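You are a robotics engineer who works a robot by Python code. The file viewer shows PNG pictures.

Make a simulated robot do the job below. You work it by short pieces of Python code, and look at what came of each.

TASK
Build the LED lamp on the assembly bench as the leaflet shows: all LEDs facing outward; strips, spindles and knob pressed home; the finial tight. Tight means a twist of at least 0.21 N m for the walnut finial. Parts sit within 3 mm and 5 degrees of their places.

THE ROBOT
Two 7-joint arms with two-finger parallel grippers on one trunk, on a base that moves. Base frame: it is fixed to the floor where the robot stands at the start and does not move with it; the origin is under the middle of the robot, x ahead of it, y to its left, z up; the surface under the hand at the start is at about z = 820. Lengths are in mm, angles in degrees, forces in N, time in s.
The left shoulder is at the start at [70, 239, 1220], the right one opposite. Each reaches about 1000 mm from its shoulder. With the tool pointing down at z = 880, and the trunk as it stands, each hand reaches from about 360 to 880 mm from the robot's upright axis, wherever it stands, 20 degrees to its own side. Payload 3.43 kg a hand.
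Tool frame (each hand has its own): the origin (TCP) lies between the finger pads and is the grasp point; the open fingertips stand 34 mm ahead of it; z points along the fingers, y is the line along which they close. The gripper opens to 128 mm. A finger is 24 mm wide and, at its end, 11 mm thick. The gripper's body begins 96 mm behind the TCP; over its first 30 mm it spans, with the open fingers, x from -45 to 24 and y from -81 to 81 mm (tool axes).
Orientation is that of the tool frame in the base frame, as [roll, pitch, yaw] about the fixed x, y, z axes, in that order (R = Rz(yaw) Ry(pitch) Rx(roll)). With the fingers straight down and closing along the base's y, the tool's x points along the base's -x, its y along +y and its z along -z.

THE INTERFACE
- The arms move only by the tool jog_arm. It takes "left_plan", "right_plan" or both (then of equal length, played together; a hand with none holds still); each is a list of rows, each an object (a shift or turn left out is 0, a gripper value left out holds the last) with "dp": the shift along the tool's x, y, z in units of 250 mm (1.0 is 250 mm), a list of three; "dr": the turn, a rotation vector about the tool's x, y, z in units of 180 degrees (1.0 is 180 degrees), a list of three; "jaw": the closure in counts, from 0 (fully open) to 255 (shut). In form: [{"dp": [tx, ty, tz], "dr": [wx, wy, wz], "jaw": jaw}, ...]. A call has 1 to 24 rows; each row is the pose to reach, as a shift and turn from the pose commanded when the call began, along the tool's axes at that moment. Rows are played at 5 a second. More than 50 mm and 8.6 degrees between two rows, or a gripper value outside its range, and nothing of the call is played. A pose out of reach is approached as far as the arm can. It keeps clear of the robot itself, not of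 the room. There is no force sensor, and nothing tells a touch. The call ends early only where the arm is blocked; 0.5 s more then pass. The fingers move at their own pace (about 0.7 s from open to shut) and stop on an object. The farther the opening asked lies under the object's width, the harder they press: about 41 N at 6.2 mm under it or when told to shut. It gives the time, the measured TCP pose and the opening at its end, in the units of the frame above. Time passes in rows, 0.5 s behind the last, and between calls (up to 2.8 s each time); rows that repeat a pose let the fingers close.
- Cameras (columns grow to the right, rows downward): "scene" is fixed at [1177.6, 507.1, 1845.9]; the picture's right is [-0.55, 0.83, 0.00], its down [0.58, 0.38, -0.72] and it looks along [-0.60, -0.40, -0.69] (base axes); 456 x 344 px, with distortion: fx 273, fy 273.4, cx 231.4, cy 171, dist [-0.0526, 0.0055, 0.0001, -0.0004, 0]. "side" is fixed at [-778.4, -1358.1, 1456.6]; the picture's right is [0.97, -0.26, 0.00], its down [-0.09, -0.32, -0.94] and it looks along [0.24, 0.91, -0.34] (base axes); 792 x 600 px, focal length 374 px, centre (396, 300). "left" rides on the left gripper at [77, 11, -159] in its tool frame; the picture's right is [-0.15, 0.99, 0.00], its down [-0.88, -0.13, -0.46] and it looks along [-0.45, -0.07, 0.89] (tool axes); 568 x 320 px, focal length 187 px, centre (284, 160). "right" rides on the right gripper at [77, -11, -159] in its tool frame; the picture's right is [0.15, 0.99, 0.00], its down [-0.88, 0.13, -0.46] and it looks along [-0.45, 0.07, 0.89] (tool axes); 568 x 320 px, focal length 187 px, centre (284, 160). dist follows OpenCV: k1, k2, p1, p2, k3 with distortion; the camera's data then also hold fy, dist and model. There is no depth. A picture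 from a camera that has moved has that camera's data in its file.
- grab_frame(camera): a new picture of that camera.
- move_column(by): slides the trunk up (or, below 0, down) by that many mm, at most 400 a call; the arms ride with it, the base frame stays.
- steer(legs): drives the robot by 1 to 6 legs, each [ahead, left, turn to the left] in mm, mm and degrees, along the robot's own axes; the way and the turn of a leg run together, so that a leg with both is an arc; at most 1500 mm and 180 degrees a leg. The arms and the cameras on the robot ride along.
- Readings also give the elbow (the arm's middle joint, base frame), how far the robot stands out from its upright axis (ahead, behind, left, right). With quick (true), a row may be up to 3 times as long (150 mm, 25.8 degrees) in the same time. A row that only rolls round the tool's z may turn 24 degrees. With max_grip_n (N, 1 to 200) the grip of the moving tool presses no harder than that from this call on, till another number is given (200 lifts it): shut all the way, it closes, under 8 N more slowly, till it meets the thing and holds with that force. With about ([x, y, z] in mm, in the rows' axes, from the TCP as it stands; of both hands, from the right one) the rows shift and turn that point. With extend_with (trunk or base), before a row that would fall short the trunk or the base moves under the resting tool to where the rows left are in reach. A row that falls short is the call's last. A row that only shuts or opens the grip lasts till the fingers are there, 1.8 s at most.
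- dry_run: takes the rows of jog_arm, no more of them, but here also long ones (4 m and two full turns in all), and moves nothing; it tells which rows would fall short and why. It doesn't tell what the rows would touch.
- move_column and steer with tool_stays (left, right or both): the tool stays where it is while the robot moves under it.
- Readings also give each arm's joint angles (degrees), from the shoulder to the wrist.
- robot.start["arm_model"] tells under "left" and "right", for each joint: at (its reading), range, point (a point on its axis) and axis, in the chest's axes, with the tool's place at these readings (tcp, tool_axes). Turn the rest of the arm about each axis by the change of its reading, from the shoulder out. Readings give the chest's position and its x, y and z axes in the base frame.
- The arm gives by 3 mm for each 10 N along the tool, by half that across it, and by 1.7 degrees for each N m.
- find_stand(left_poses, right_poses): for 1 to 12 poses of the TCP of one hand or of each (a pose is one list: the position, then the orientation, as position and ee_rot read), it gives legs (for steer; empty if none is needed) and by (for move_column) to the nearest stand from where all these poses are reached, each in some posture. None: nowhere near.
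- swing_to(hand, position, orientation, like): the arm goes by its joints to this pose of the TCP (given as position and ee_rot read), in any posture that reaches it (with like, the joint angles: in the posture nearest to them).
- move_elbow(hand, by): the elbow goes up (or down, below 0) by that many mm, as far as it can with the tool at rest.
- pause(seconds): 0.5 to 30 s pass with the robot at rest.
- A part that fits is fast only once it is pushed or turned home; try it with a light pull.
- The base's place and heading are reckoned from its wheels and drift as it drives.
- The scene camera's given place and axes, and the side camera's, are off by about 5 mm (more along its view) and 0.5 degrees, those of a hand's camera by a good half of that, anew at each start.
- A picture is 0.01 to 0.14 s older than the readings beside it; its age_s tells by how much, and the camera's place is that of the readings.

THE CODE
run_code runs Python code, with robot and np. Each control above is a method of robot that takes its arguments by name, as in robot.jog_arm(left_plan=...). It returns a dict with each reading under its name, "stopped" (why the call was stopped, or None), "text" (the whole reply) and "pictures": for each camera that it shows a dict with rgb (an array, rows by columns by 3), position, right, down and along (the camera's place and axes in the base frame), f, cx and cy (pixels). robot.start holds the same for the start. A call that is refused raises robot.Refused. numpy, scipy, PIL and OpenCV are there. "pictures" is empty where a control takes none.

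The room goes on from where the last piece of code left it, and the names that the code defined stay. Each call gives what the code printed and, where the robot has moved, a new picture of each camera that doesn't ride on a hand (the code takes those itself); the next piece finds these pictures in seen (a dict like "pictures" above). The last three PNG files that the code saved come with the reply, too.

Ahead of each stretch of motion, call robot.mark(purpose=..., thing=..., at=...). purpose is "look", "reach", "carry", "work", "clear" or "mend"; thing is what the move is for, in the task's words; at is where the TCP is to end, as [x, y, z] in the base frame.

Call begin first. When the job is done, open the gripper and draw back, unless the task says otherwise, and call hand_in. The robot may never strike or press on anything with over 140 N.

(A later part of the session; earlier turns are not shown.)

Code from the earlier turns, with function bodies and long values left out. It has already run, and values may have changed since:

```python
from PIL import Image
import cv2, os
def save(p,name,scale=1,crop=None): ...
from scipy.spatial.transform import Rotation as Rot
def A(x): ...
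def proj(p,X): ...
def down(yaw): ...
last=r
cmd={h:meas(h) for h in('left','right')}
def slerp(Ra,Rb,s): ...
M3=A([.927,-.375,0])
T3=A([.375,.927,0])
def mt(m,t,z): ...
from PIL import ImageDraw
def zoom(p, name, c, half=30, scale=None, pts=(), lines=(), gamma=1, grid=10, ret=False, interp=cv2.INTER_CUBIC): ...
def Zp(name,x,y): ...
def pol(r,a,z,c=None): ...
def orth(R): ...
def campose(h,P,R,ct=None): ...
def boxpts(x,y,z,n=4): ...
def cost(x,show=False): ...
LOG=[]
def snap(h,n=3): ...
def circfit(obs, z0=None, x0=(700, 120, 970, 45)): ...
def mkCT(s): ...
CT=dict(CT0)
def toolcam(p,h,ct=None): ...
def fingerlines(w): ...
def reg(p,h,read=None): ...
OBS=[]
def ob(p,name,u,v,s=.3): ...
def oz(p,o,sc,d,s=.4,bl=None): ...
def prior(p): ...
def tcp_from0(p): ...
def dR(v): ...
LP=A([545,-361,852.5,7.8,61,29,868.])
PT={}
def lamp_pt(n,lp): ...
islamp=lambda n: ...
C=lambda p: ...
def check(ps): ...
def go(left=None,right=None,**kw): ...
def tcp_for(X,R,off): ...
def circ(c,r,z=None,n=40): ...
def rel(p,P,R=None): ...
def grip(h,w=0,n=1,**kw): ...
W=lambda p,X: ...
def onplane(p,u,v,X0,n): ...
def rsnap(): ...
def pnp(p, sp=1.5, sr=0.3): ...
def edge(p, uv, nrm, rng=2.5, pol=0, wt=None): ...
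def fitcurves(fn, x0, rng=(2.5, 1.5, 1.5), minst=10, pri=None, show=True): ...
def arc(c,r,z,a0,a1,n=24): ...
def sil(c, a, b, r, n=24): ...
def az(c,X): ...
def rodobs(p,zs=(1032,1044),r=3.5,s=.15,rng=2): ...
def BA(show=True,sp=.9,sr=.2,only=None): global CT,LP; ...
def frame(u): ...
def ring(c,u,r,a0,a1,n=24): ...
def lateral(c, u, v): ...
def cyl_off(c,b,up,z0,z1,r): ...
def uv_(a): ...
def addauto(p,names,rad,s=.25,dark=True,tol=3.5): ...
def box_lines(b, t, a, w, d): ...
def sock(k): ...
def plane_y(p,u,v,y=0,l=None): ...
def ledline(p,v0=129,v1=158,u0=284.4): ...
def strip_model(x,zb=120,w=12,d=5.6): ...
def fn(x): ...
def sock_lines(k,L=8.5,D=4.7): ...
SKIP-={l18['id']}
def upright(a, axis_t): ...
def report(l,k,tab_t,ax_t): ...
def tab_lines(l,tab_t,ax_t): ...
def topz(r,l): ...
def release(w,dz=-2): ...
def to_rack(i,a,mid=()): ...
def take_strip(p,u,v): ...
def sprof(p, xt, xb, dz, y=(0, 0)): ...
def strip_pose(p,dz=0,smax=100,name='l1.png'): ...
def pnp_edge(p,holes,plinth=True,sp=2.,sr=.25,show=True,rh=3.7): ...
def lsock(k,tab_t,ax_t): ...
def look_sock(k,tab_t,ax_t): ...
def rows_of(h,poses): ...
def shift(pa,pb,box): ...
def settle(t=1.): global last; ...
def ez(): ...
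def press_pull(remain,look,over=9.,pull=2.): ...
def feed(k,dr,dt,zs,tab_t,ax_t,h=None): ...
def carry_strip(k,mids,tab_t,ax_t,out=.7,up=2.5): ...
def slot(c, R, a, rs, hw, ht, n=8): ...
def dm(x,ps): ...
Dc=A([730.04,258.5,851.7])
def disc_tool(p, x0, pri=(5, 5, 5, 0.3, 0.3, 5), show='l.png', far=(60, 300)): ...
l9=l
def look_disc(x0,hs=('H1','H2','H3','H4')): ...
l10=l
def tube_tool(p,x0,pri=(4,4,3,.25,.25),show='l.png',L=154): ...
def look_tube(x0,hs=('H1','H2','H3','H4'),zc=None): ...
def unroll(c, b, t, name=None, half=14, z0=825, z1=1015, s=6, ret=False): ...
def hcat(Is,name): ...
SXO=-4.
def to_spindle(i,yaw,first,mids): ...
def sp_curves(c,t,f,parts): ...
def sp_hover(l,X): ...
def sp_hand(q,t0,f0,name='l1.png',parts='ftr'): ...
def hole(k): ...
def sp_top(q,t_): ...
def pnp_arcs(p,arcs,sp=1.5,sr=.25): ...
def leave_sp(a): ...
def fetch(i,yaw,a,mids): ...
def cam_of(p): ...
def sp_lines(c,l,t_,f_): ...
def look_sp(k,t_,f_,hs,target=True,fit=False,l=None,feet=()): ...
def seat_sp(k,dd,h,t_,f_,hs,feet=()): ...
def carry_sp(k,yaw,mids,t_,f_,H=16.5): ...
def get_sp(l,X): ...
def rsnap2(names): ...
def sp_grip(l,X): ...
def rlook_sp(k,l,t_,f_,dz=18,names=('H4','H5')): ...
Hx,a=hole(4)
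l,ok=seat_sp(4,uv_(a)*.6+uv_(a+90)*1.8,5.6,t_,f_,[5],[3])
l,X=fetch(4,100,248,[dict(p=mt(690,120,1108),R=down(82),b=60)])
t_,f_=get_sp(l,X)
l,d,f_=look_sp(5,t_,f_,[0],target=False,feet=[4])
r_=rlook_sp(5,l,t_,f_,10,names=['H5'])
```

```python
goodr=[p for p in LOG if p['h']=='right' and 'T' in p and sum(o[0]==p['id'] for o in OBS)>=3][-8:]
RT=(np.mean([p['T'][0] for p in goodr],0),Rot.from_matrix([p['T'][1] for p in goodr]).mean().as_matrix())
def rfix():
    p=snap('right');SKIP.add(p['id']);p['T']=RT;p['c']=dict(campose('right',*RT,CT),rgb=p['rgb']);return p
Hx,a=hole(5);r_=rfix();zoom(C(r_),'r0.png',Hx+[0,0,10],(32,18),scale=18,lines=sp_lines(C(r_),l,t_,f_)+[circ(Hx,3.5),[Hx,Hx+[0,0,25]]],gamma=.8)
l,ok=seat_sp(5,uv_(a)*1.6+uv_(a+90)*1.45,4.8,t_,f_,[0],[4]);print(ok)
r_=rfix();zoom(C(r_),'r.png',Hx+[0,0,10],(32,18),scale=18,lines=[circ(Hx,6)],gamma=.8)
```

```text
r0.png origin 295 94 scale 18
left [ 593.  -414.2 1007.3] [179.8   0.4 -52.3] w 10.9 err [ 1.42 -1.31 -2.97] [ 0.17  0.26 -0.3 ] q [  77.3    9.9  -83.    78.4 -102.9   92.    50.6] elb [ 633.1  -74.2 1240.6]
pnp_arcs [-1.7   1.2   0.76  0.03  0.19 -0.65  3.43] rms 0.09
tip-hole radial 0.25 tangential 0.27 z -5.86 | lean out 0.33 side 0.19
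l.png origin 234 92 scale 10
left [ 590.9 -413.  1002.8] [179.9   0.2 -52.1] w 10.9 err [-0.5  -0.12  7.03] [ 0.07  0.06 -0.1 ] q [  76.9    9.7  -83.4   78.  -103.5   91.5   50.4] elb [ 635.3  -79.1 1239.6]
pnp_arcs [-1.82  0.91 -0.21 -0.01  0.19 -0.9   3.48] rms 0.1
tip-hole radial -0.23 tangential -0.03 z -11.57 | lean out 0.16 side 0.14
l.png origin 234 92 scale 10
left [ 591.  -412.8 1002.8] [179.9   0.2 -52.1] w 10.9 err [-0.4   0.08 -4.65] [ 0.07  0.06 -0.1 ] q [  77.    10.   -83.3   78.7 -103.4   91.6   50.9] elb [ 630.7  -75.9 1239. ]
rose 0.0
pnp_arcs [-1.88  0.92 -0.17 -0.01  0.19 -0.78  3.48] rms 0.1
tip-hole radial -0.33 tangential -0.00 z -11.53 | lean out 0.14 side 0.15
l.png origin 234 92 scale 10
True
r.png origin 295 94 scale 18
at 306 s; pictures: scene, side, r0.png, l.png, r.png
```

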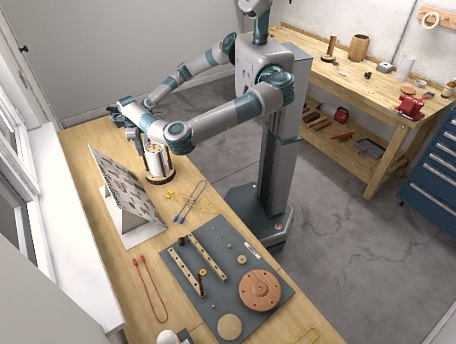

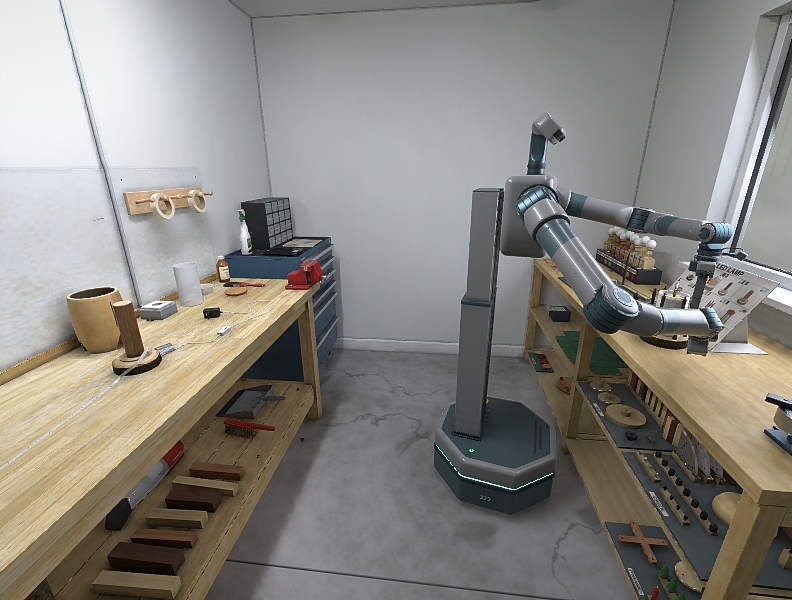

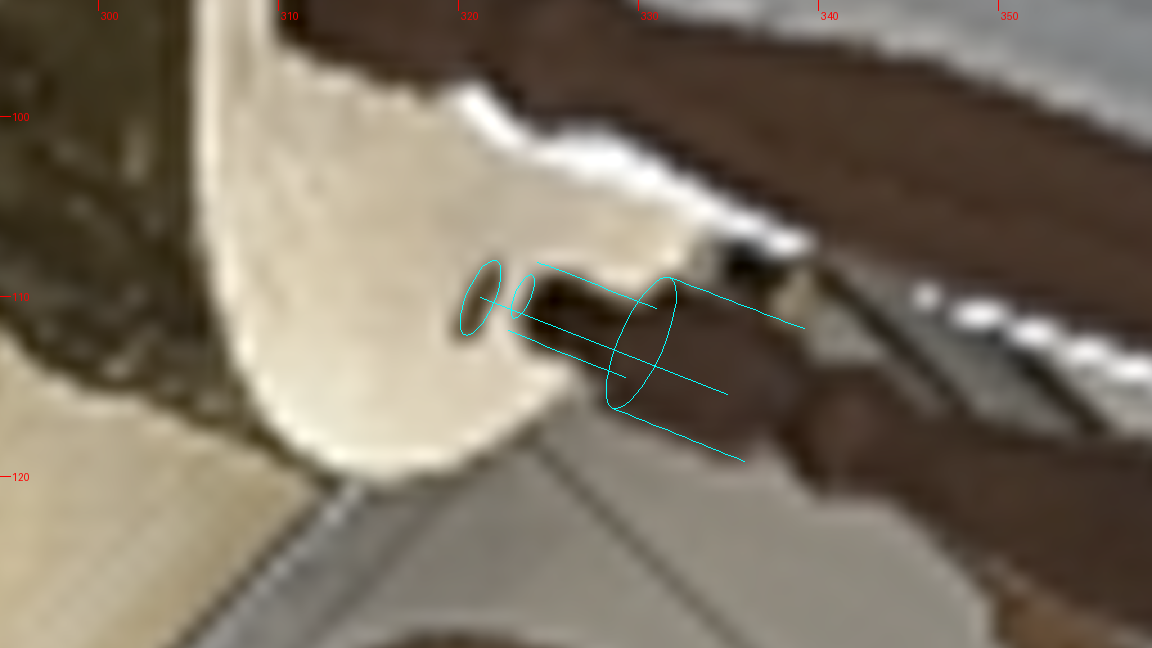

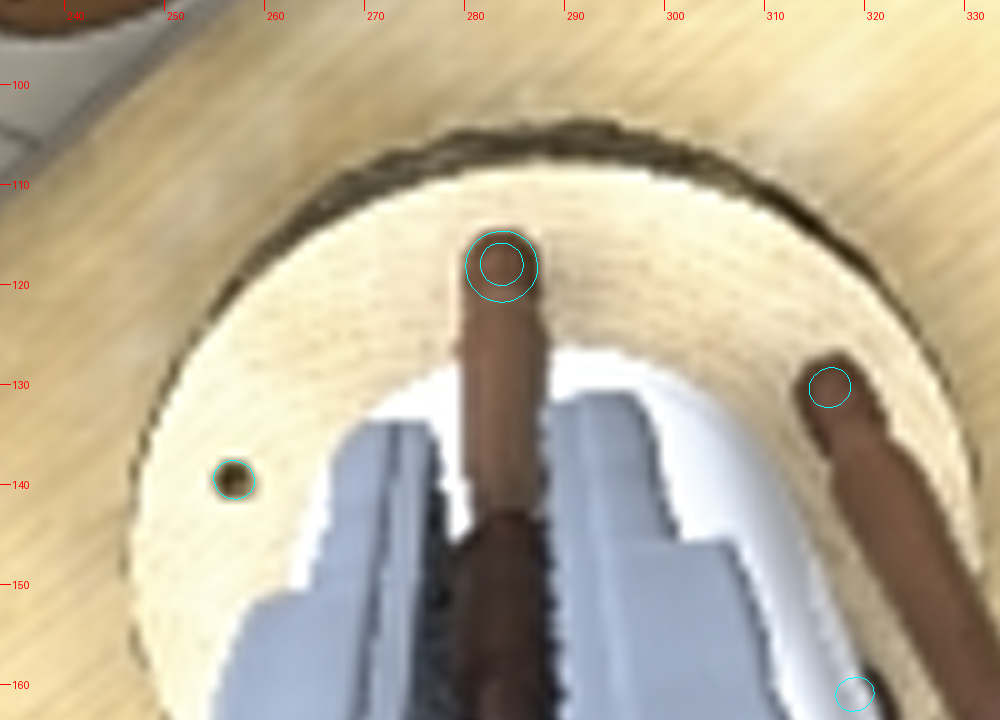

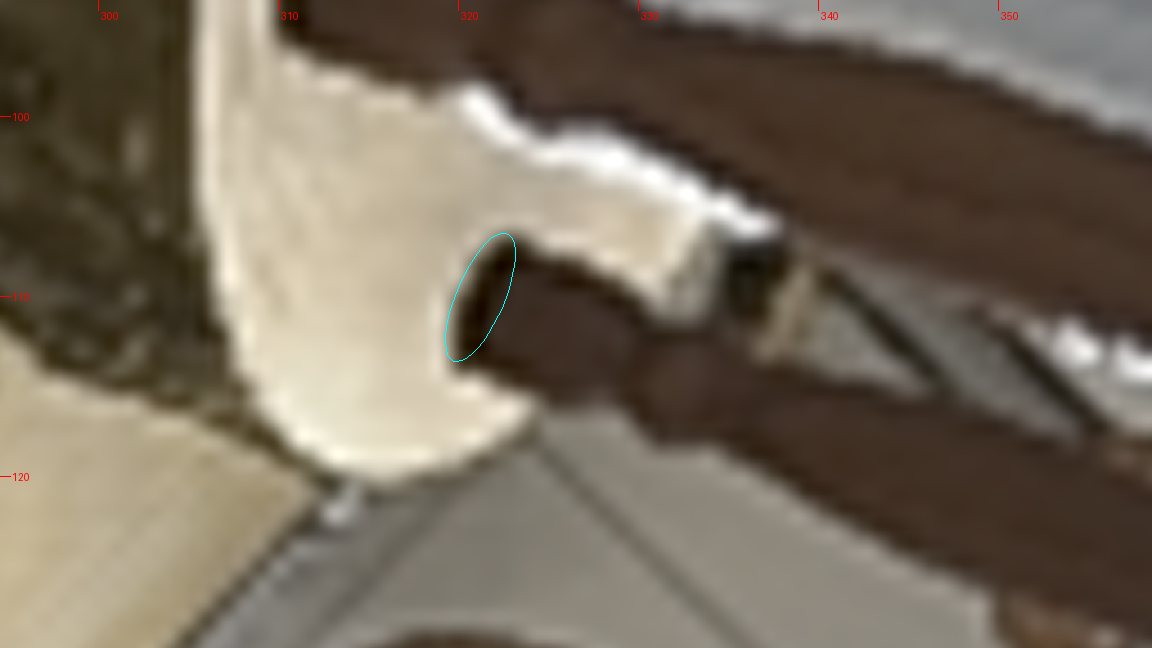

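```python
l,X=fetch(5,155,308,[dict(p=mt(715,150,1108),R=down(142),b=60)]);ls6=l
assert abs(X[0]-SXO)<4 and abs(X[1])<4
t_,f_=get_sp(l,X);qs6=LOG[-1]
carry_sp(0,188,[dict(p=mt(722,200,1066),R=down(172),b=70)],t_,f_)
l,d,f_=look_sp(0,t_,f_,[],target=False,feet=[5,1])
save(qs6,'full.png',2)
```

```text
left [ 591.1 -413.5 1002.9] [179.9   0.2 -52.1] w 19.8 err [-0.3  -0.62 -2.55] [ 0.07  0.06 -0.1 ] q [  77.     9.8  -83.4   78.5 -103.4   91.6   50.9] elb [ 634.7  -71.2 1240.5]
left [ 927.8  210.2 1050.9] [-179.9    0.2  -25. ] w 27.9 err [-0.63 -2.01  0.1 ] [ 0.18  0.14 -0.  ] q [ 73.1  72.5 -72.8  71.3 -95.2  89.5   8.3] elb [ 626.1  368.3 1296.8]
expected [-4.14  0.1  54.07]
l.png origin 256 102 scale 17
fit [-3.06  0.67  0.76 -0.04] [(21, 0.02, 0.14), (10, 0.32, 0.08), (10, -0.11, 0.09), (10, -0.21, 0.05), (10, 0.12, 0.09), (5, 0.31, 0.08), (5, 0.28, 0.08), (7, -0.08, 0.07)]
l.png origin 256 102 scale 17
top in tool [-3.06  0.67 54.07]
left [927.8 208.8 993.2] [-179.9    0.4  -24.9] w 23.0 err [-1.19 -2.41  0.2 ] [0.26 0.32 0.1 ] q [ 70.2  71.1 -77.5  68.8 -93.7  82.1   7.6] elb [ 628.4  361.9 1280.8]
left [927.9 209.1 993.1] [-180.     0.4  -24.9] w 11.0 err [-1.09 -2.11  0.1 ] [0.17 0.36 0.1 ] q [ 70.2  71.1 -77.4  68.7 -93.6  82.    7.4] elb [ 628.4  361.9 1280.8]
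fit [-4.01 -3.27  0.06] [(21, 0.02, 0.08)]
l1.png origin 266 111 scale 15
foot in tool [ -3.52  -0.02 150.  ] w 11.0
left [ 611.8 -353.8 1018.5] [-179.8    0.2    7.7] w 11.0 err [-1.85 -1.09 -3.07] [ 0.19  0.14 -0.3 ] q [  75.1   18.3  -79.6   88.5 -104.3   95.   111.4] elb [ 661.6  -16.2 1234.6]
left [ 611.6 -353.6 1018.9] [-179.8    0.2    7.8] w 11.0 err [-2.05 -0.89 -2.67] [ 0.19  0.14 -0.2 ] q [  75.1   18.3  -79.6   88.6 -104.3   95.   111.5] elb [ 658.1  -16.4 1235.9]
pnp_arcs [-1.03  0.17  0.23 -0.06  0.06 -0.64  3.5 ] rms 0.11
tip-hole radial -1.50 tangential -0.44 z 5.01 | lean out 0.11 side -0.03
l.png origin 234 92 scale 10
at 321 s; pictures: scene, side, l1.png, l.png, full.png
```

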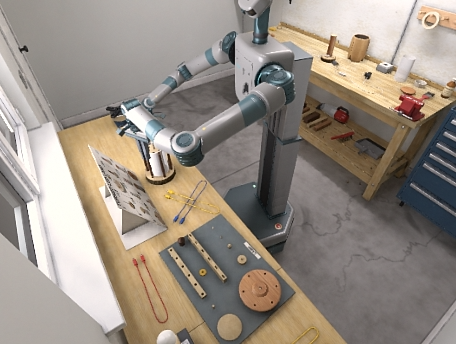

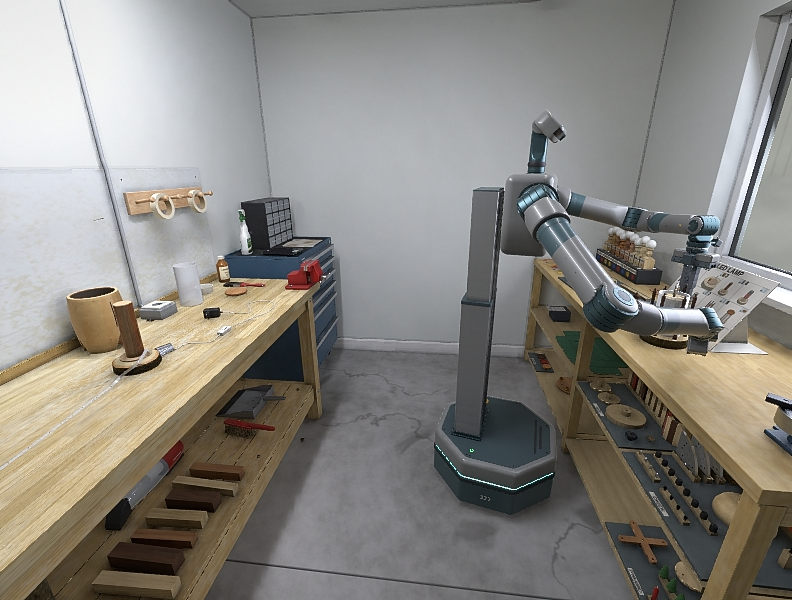

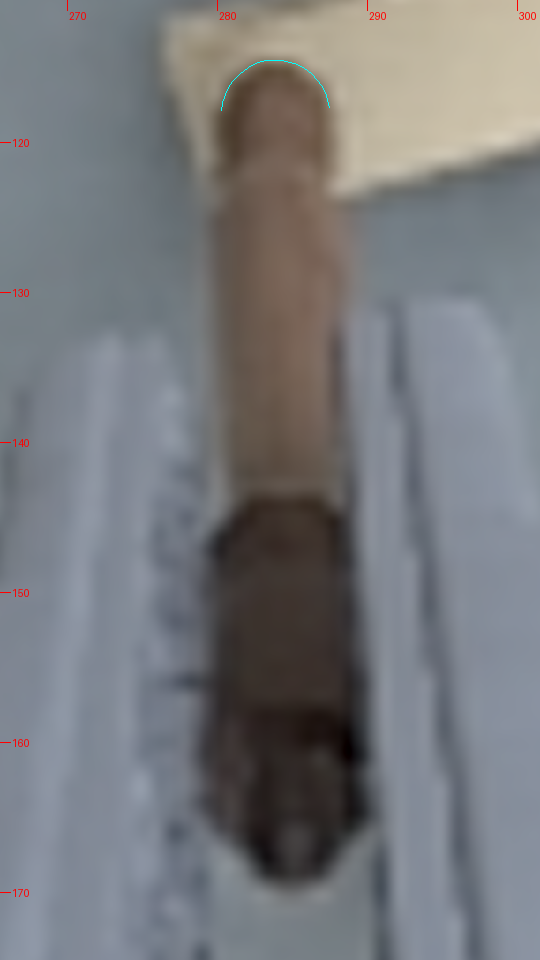

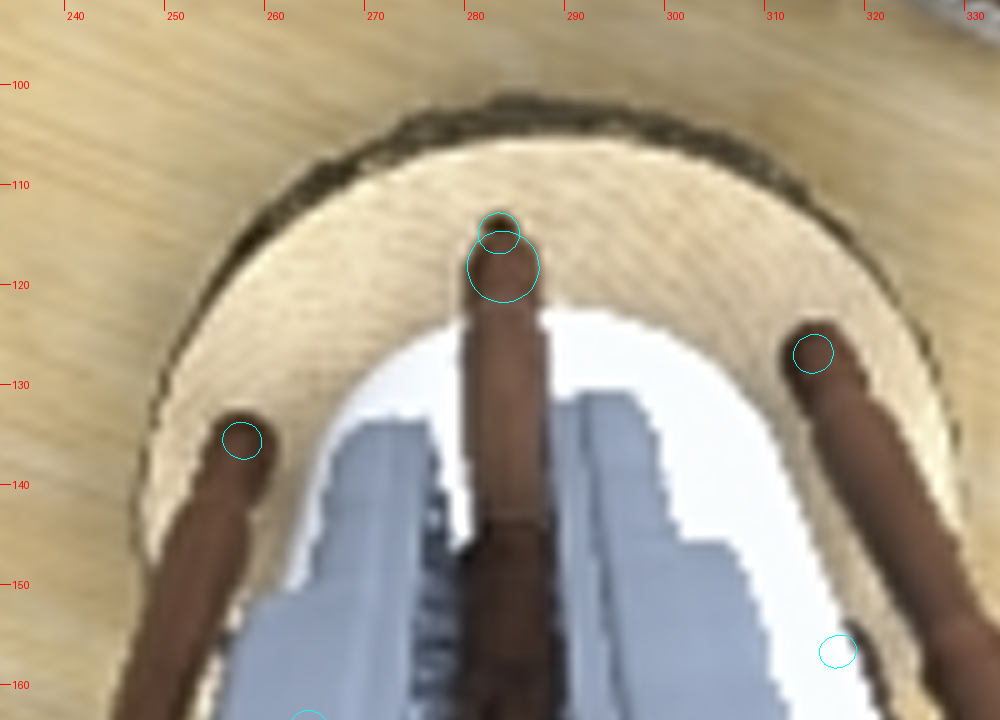

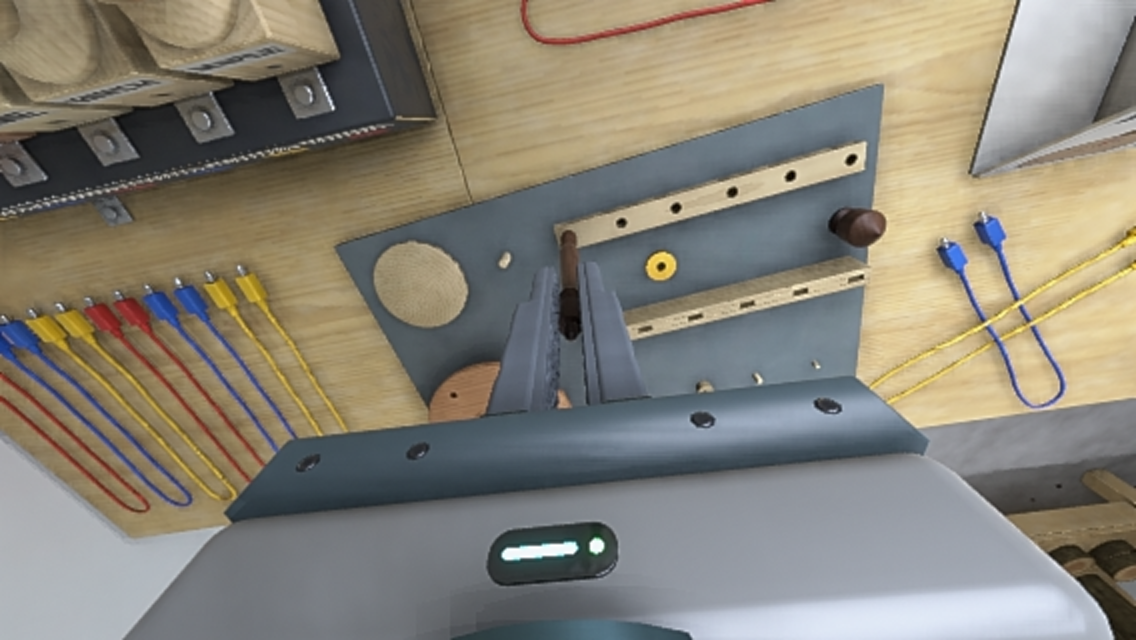

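```python
Hx,a=hole(0)
l,ok=seat_sp(0,uv_(a)*1.3+uv_(a+90)*.35,5.0,t_,f_,[],[5,1]);print(ok)
r_=rfix();zoom(C(r_),'r.png',[LP[0],LP[1],935],(130,85),scale=5)
```

```text
left [ 612.8 -352.8 1007.4] [179.8   0.2   7.7] w 11.0 err [-2.09 -0.62 -2.67] [-0.21  0.08 -0.3 ] q [  74.3   18.6  -80.    88.5 -105.1   94.1  111.2] elb [ 655.7  -13.8 1230. ]
pnp_arcs [-0.68  0.33  1.11 -0.04  0.05 -0.53  3.5 ] rms 0.1
tip-hole radial 0.12 tangential 0.02 z -5.44 | lean out 0.05 side 0.14
l.png origin 234 92 scale 10
left [ 614.  -353.9 1003.2] [179.9   0.3   7.8] w 11.0 err [-0.83 -1.7   7.63] [-0.12  0.2  -0.2 ] q [  73.9   18.3  -80.1   87.6 -105.4   93.7  110.6] elb [ 656.9  -15.6 1228.5]
pnp_arcs [-0.93  0.53  0.23 -0.04  0.05 -0.6   3.5 ] rms 0.08
tip-hole radial 0.24 tangential -0.17 z -10.90 | lean out 0.15 side 0.08
l.png origin 234 92 scale 10
left [ 613.9 -354.  1003.2] [179.9   0.3   7.7] w 11.0 err [-0.93 -1.8  -4.68] [-0.12  0.2  -0.3 ] q [  74.    18.5  -80.1   88.2 -105.4   93.9  111. ] elb [ 658.5  -11.9 1226.9]
rose 0.0
pnp_arcs [-0.79  0.57  0.53 -0.03  0.05 -0.58  3.5 ] rms 0.07
tip-hole radial 0.39 tangential -0.15 z -10.59 | lean out 0.13 side 0.06
l.png origin 234 92 scale 10
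True
r.png origin 261 1 scale 5
at 325 s; pictures: scene, side, l.png, r.png
```

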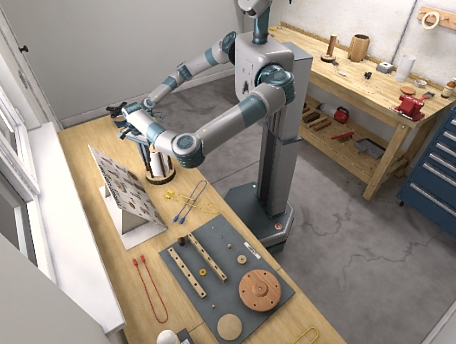

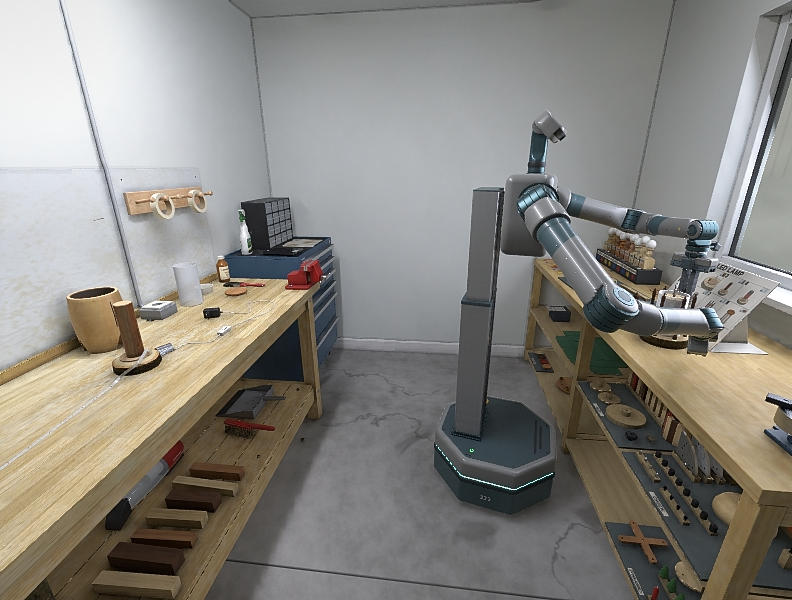

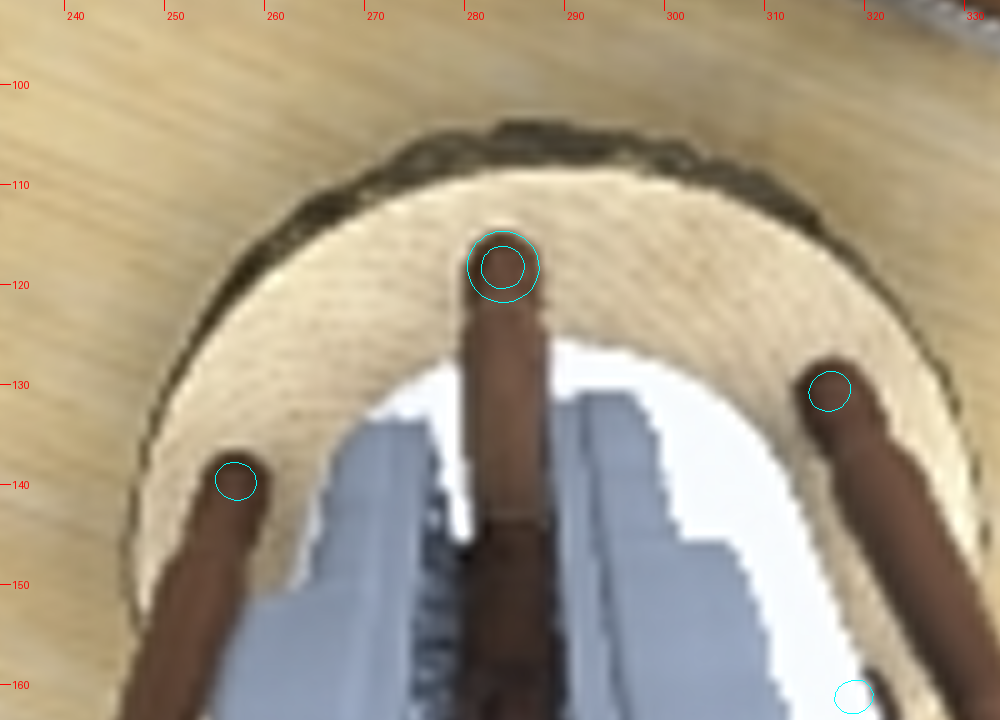

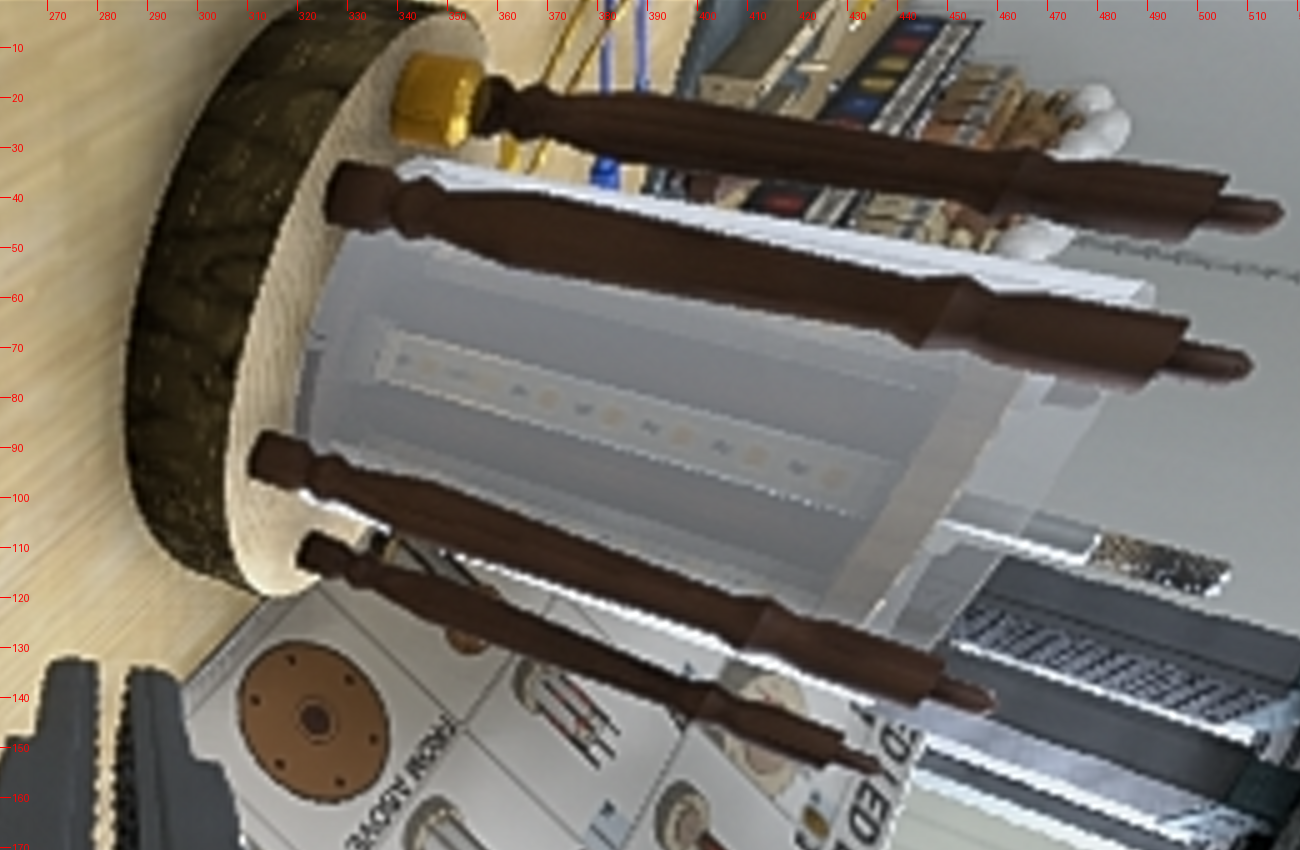

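```python
TC=PT['T'].copy()
for p in LOG:
    if p['h']!='left': continue
    c=cam_of(p);v=c['position']-[*TC[:2],852];uv=proj(c,TC)[0]
    if np.linalg.norm(v)<520 and v[2]<400: print(p['id'],c['position'].round(0),'elev',round(np.degrees(np.arctan2(v[2],np.hypot(*v[:2])-75))),uv.round(0))
am=robot.start['arm_model']['left'];print(am)
```

```text
2 [ 637.  252. 1210.] elev 70 [425. -33.]
5 [ 603.  294. 1048.] elev 55 [488.  74.]
6 [ 604.  292. 1000.] elev 47 [543.  90.]
17 [ 861.  257. 1171.] elev 79 [377.  24.]
19 [ 861.  260. 1119.] elev 78 [396.  14.]
30 [ 688.   60. 1169.] elev 50 [528.  36.]
32 [ 683.   63. 1115.] elev 45 [582.  34.]
43 [ 701.  102. 1167.] elev 55 [494.  40.]
45 [ 702.  105. 1114.] elev 51 [543.  37.]
55 [ 715.  144. 1167.] elev 61 [462.  46.]
57 [ 715.  146. 1115.] elev 57 [499.  43.]
77 [ 729.  189. 1167.] elev 68 [425.  51.]
79 [ 726.  191. 1114.] elev 64 [459.  50.]
89 [ 741.  232. 1168.] elev 75 [393.  55.]
90 [ 740.  233. 1114.] elev 73 [417.  57.]
97 [ 755.  276. 1166.] elev 83 [360.  61.]
98 [ 752.  274. 1116.] elev 82 [377.  62.]
107 [ 668.  217. 1076.] elev 59 [323. 214.]
108 [ 666.  211. 1028.] elev 52 [332. 244.]
117 [ 638.  156. 1187.] elev 59 [452.  86.]
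119 [ 636.  154. 1130.] elev 54 [488.  92.]
126 [ 791.   49. 1209.] elev 54 [ 510. -128.]
128 [ 791.   44. 1154.] elev 49 [ 580. -187.]
135 [ 800.   84. 1210.] elev 59 [478. -82.]
136 [ 801.   83. 1152.] elev 54 [ 534. -125.]
146 [ 801.   87. 1211.] elev 59 [463.  51.]
147 [ 802.   84. 1152.] elev 54 [504.  47.]
154 [ 833.   77. 1211.] elev 58 [412. 149.]
155 [ 832.   73. 1151.] elev 52 [433. 164.]
162 [ 916.   86. 1210.] elev 56 [329. 203.]
163 [ 914.   86. 1153.] elev 52 [334. 222.]
171 [ 994.  169. 1211.] elev 59 [254. 198.]
172 [ 996.  168. 1153.] elev 55 [249. 216.]
{'at': [100.32, 40.12, -73.17, 118.25, -71.45, 106.42, -98.0], 'range': [[-66.0, 170.0], [-23.0, 147.0], [-147.0, 147.0], [2.0, 144.0], [-164.0, 164.0], [-115.0, 115.0], [-172.0, 172.0]], 'point': [[65.1, 163.4, 0.6], [65.1, 239.5, 0.6], [161.7, 322.4, 18.6], [405.2, 491.7, 73.6], [449.6, 396.6, 114.3], [479.7, 179.2, 179.3], [480.1, 179.2, 124.3]], 'axis': [[0.0, -1.0, 0.0001], [-0.1831, 0.0001, 0.9831], [-0.7518, -0.6444, -0.14], [0.3587, -0.2214, -0.9068], [-0.1317, 0.9497, -0.284], [0.9902, 0.1393, 0.0068], [-0.0069, 0.0004, 1.0]], 'slides': [False, False, False, False, False, False, False], 'tcp': [481.3, 179.1, -56.7], 'tool_axes': [[-1.0, -0.0001, -0.0069], [-0.0001, 1.0, -0.0004], [0.0069, -0.0004, -1.0]]}
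at 325 s; pictures: none, as the robot has not moved
```

```python
def tdm(x,ps):
    o=[]
    for p in ps:
        c=cam_of(p);a=az(c,x[:3])
        for k in range(6): o.append((c,arc(pol(x[4],x[3]+60*k,x[2],x),x[5],x[2],0,340,18)))
    return o
xT=fitcurves(lambda x:tdm(x,[LOG[i] for i in(77,79,89,90,97,98)]),[799,378.1,859.6,12.4,61,3.4],rng=(1.5,1.2),show=False);print(xT)
P,R=prior(l9);l9['T']=(Dc-R@A([-.2,0,15.9]),R);l9['c']=dict(campose('left',*l9['T'],CT),rgb=l9['rgb'])
def rimview(p,name,s=14):
    c=cam_of(p);a=az(c,xT[:3]);X=pol(75,a,852,xT)
    zoom(c,name,X,(40,26),scale=s,gamma=.7,lines=[arc(xT,75,z,a+b,a+b+6,4) for z,b in((859.6,-20),(855,-13),(850,-6),(845,1),(840,8),(828,15))])
rimview(LOG[6],'a.png');rimview(LOG[108],'b.png');rimview(LOG[45],'c.png')
```

```text
[798.99 378.08 859.61  12.47  60.76   3.39]
a.png origin 414 32 scale 14
b.png origin 277 165 scale 14
c.png origin 422 20 scale 14
at 325 s; pictures: a.png, b.png, c.png
```

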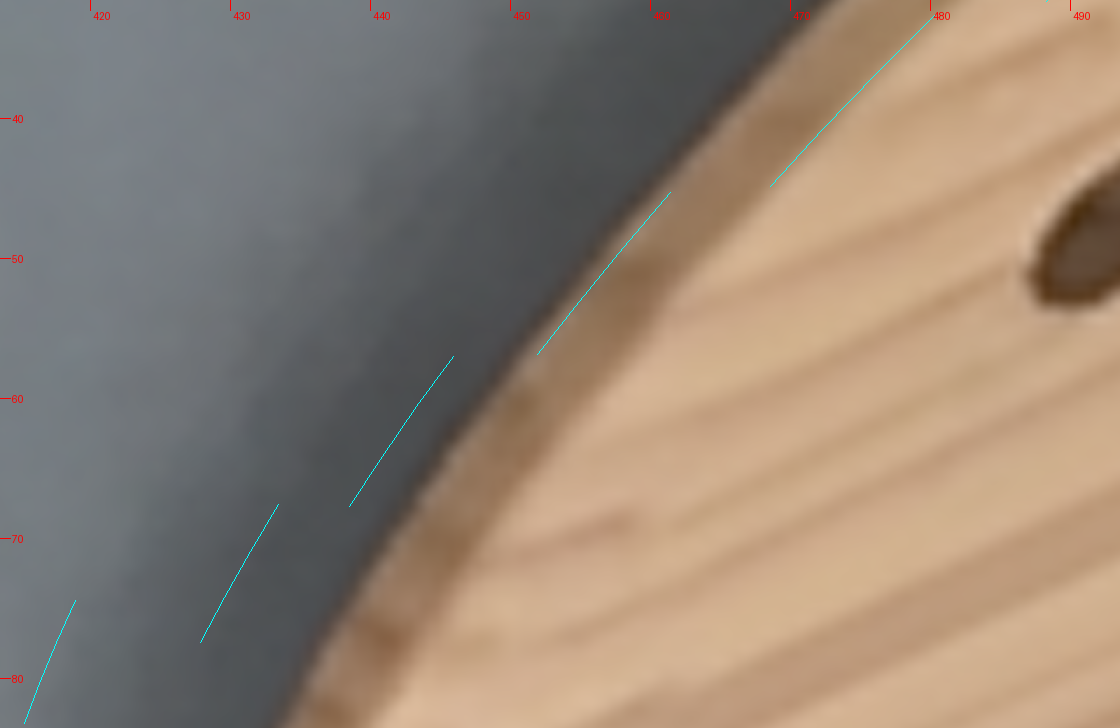

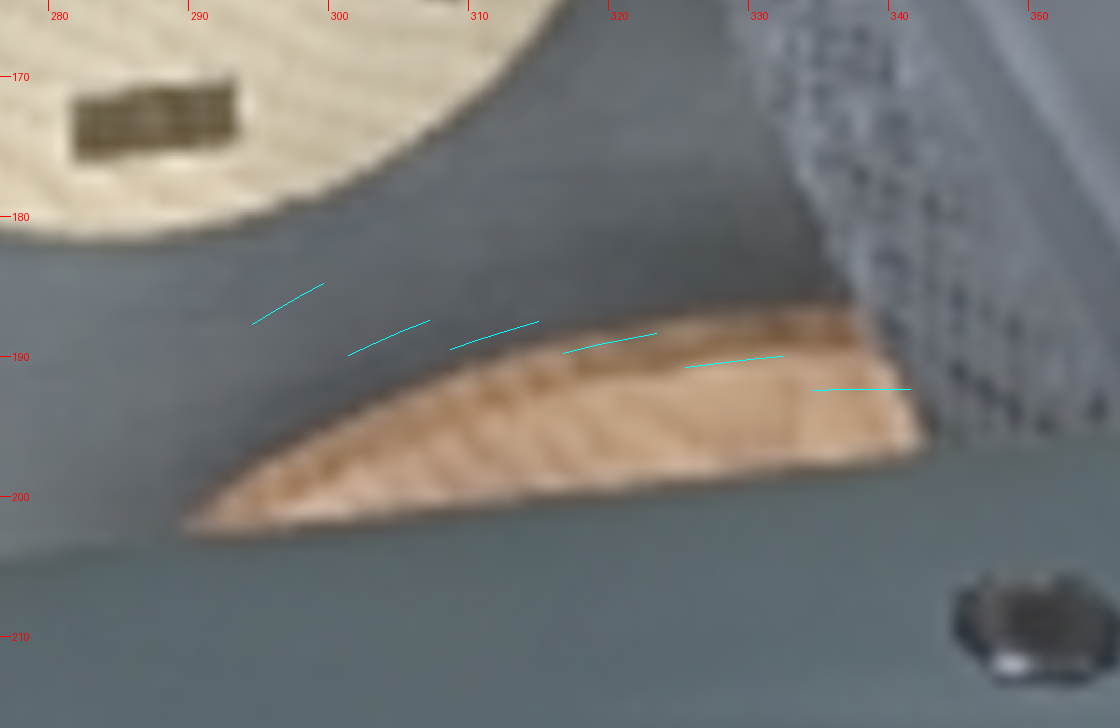

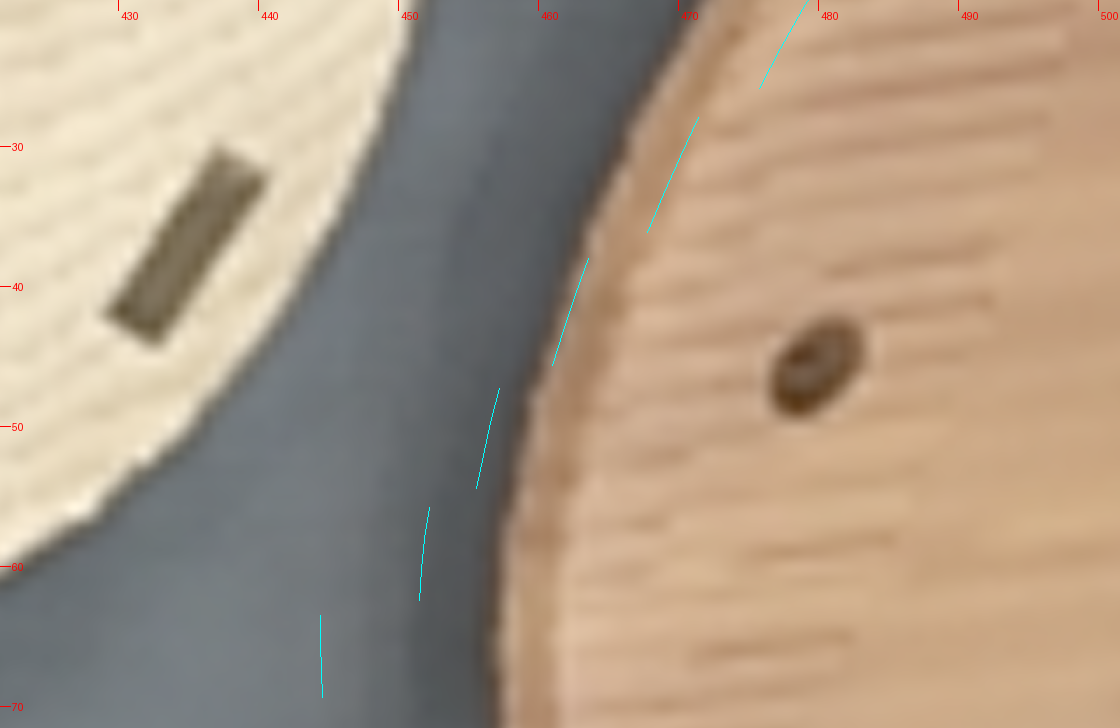

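```python
def planeview(c,o,ex,ey,xr,yr,s,name,step=10,gamma=.7):
    xs=np.arange(xr[0],xr[1],1/s);ys=np.arange(yr[0],yr[1],1/s);yy,xx=np.meshgrid(ys,xs,indexing='ij')
    X=A(o)+xx[...,None]*A(ex)+yy[...,None]*A(ey);uv=proj(c,X.reshape(-1,3)).reshape(*xx.shape,2).astype(np.float32)
    im=cv2.remap(np.asarray(c['rgb']),uv[...,0],uv[...,1],cv2.INTER_CUBIC);I=Image.fromarray(((im/255.)**gamma*255).astype(np.uint8));d=ImageDraw.Draw(I)
    for x in range(int(np.ceil(xr[0]/step))*step,int(xr[1]),step):
        d.text(((x-xr[0])*s+2,2),str(x),fill=(255,0,0))
        for y in range(int(np.ceil(yr[0]/step))*step,int(yr[1]),step): d.ellipse([(x-xr[0])*s-1,(y-yr[0])*s-1,(x-xr[0])*s+1,(y-yr[0])*s+1],fill=(0,255,255))
    for y in range(int(np.ceil(yr[0]/step))*step,int(yr[1]),step): d.text((2,(y-yr[0])*s-5),str(y),fill=(255,0,0))
    if name: I.save(name)
    return I
planeview(toolcam(LOG[126],'left',CT),[12,0,0],[0,1,0],[0,0,-1],(-50,50),(-45,100),7,'p1.png')
planeview(cam_of(l10),[0,0,822],T3,M3,(350,800),(420,800),2.4,'p2.png',step=25)
print(M3@TC,T3@TC)
```

```text
598.8866543368298 650.1327609862676
at 325 s; pictures: p1.png, p2.png
```

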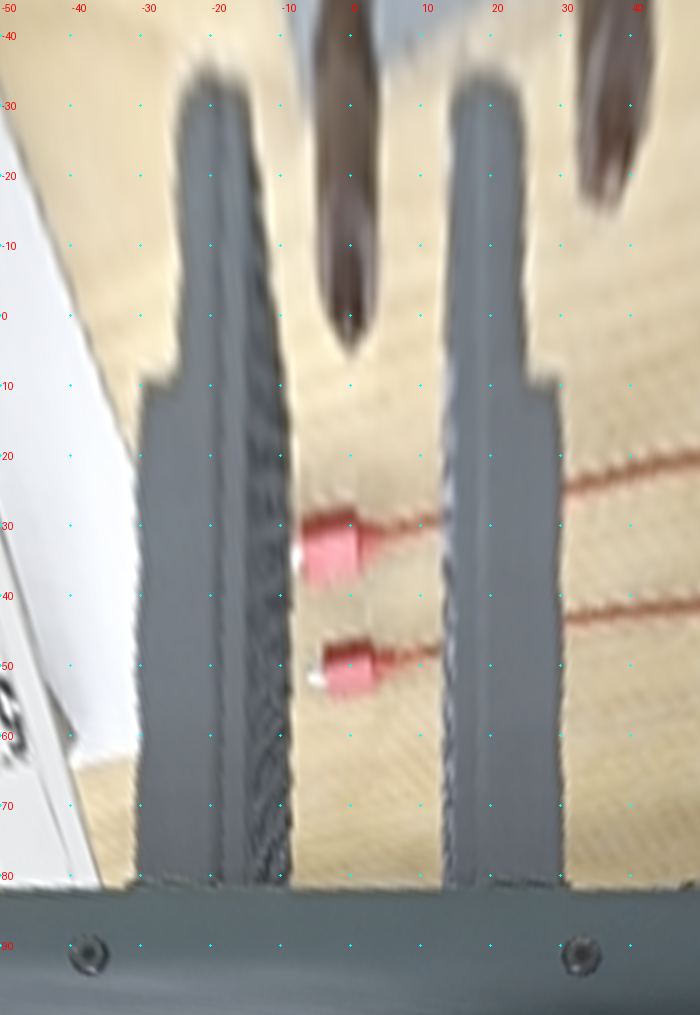

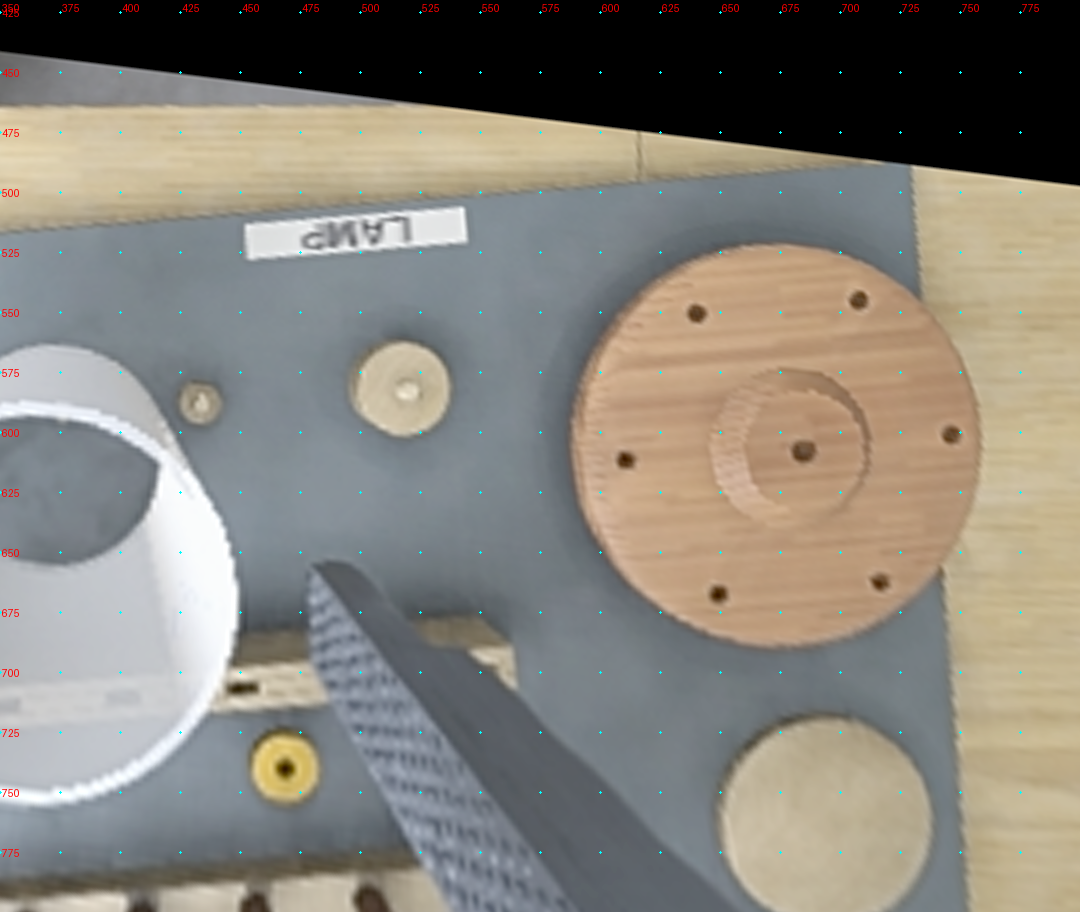

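```python
def horiz(a,side):
    z=uv_(a);x=uv_(a+90*side);return np.stack([x,np.cross(z,x),z],1)
def dr_rows(poses):
    r=robot.dry_run(left_plan=rows_of('left',[(A(p),R,100) for p,R in poses]));return r
aT=12.47-30
p0,R0=cmd['left']
for side in(1,-1):
  for aL in(-21.98,-81.98):
    Rg=horiz(aT,side);Rl=horiz(aL,side);Pg=pol(88,aT+180,853,xT);Pl=pol(88,aL+180,1015,LP)
    seq=[(p0+[0,0,95],R0)]
    for s_,p in((.33,mt(700,150,1090)),(.66,mt(600,430,1020)),(1,Pg-uv_(aT)*90+[0,0,60])): seq.append((p,slerp(R0,Rg,s_)))
    seq+=[(Pg-uv_(aT)*70,Rg),(Pg,Rg),(Pg+[0,0,45],Rg),(mt(590,400,930),slerp(Rg,Rl,.3)),(mt(620,200,980),slerp(Rg,Rl,.6)),(Pl+T3*120+[0,0,50],slerp(Rg,Rl,.9)),(Pl+[0,0,55],Rl),(Pl,Rl),(Pl-uv_(aL)*40,Rl)]
    r=dr_rows(seq);print(side,aL,r['text'][:600],'\n')
print({k:v for k,v in r.items() if k not in('text','pictures')})
print({k:v for k,v in last.items() if k not in('text','pictures')})
```

```text
1 -21.98 left hand would fall short: row 4, 5, 6, 7, 8, 9, 10, 11, 12, 13 (row 4: joint 2, 3 at its end (1 is at the shoulder); short by 91.0 mm and 11.0 degrees; another posture of the arm reaches the last pose; with extend_with the robot looks for a place from which the rows are in reach) 

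1 -81.98 left hand would fall short: row 4, 5, 6, 7, 8, 9, 10, 11, 12, 13 (row 4: joint 2, 3 at its end (1 is at the shoulder); short by 91.0 mm and 11.0 degrees; another posture of the arm reaches the last pose; with extend_with the robot looks for a place from which the rows are in reach) 

-1 -21.98 left hand would fall short: row 3, 4, 5, 6, 7, 8, 9, 10, 11, 12, 13 (row 3: joint 3, 4, 5 at its end (1 is at the shoulder); short by 73.0 mm and 10.0 degrees; another posture of the arm reaches the last pose; with extend_with the robot looks for a place from which the rows are in reach) 

-1 -81.98 left hand would fall short: row 3, 4, 5, 6, 7, 8, 9, 10, 11, 12, 13 (row 3: joint 3, 4, 5 at its end (1 is at the shoulder); short by 73.0 mm and 10.0 degrees; another posture of the arm reaches the last pose; with extend_with the robot looks for a place from which the rows are in reach) 

{'stopped': None, 'left hand would fall short': 'row 3, 4, 5, 6, 7, 8, 9, 10, 11, 12, 13 (row 3: joint 3, 4, 5 at its end (1 is at the shoulder); short by 73.0 mm and 10.0 degrees; another posture of the arm reaches the last pose; with extend_with the robot looks for a place from which the rows are in reach)'}
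{'stopped': None, 'time': 324.8, 'left_position': [613.9, -354.0, 1003.2], 'left_ee_rot': [179.9, 0.3, 7.7], 'left_grip_width': 11.0, 'left_joint angles': [74.0, 18.5, -80.1, 88.2, -105.4, 93.9, 111.0], 'left_elbow': [658.5, -11.9, 1226.9], 'right_position': [474.2, -525.1, 895.6], 'right_ee_rot': [126.2, 5.1, 130.0], 'right_grip_width': 4.8, 'right_joint angles': [39.3, 48.2, -60.2, 92.5, -78.5, 40.0, -153.7], 'right_elbow': [-13.7, -624.2, 1108.5], "left joints allow a turn about the tool's z of": [280.0, -60.0], 'trunk travel left (down, up)': [-814.0, 126.0], 'robot x, y, heading': [70.1, -21.1, -35.3], 'stands out': [721.0, 299.0, 418.0, 627.0], 'chest position': [76.2, -27.5, 1336.1], 'chest axes': [[0.8166, -0.5772, -0.0048], [0.5772, 0.8166, 0.0009], [0.0034, -0.0035, 1.0]]}
at 325 s; pictures: scene, side
```

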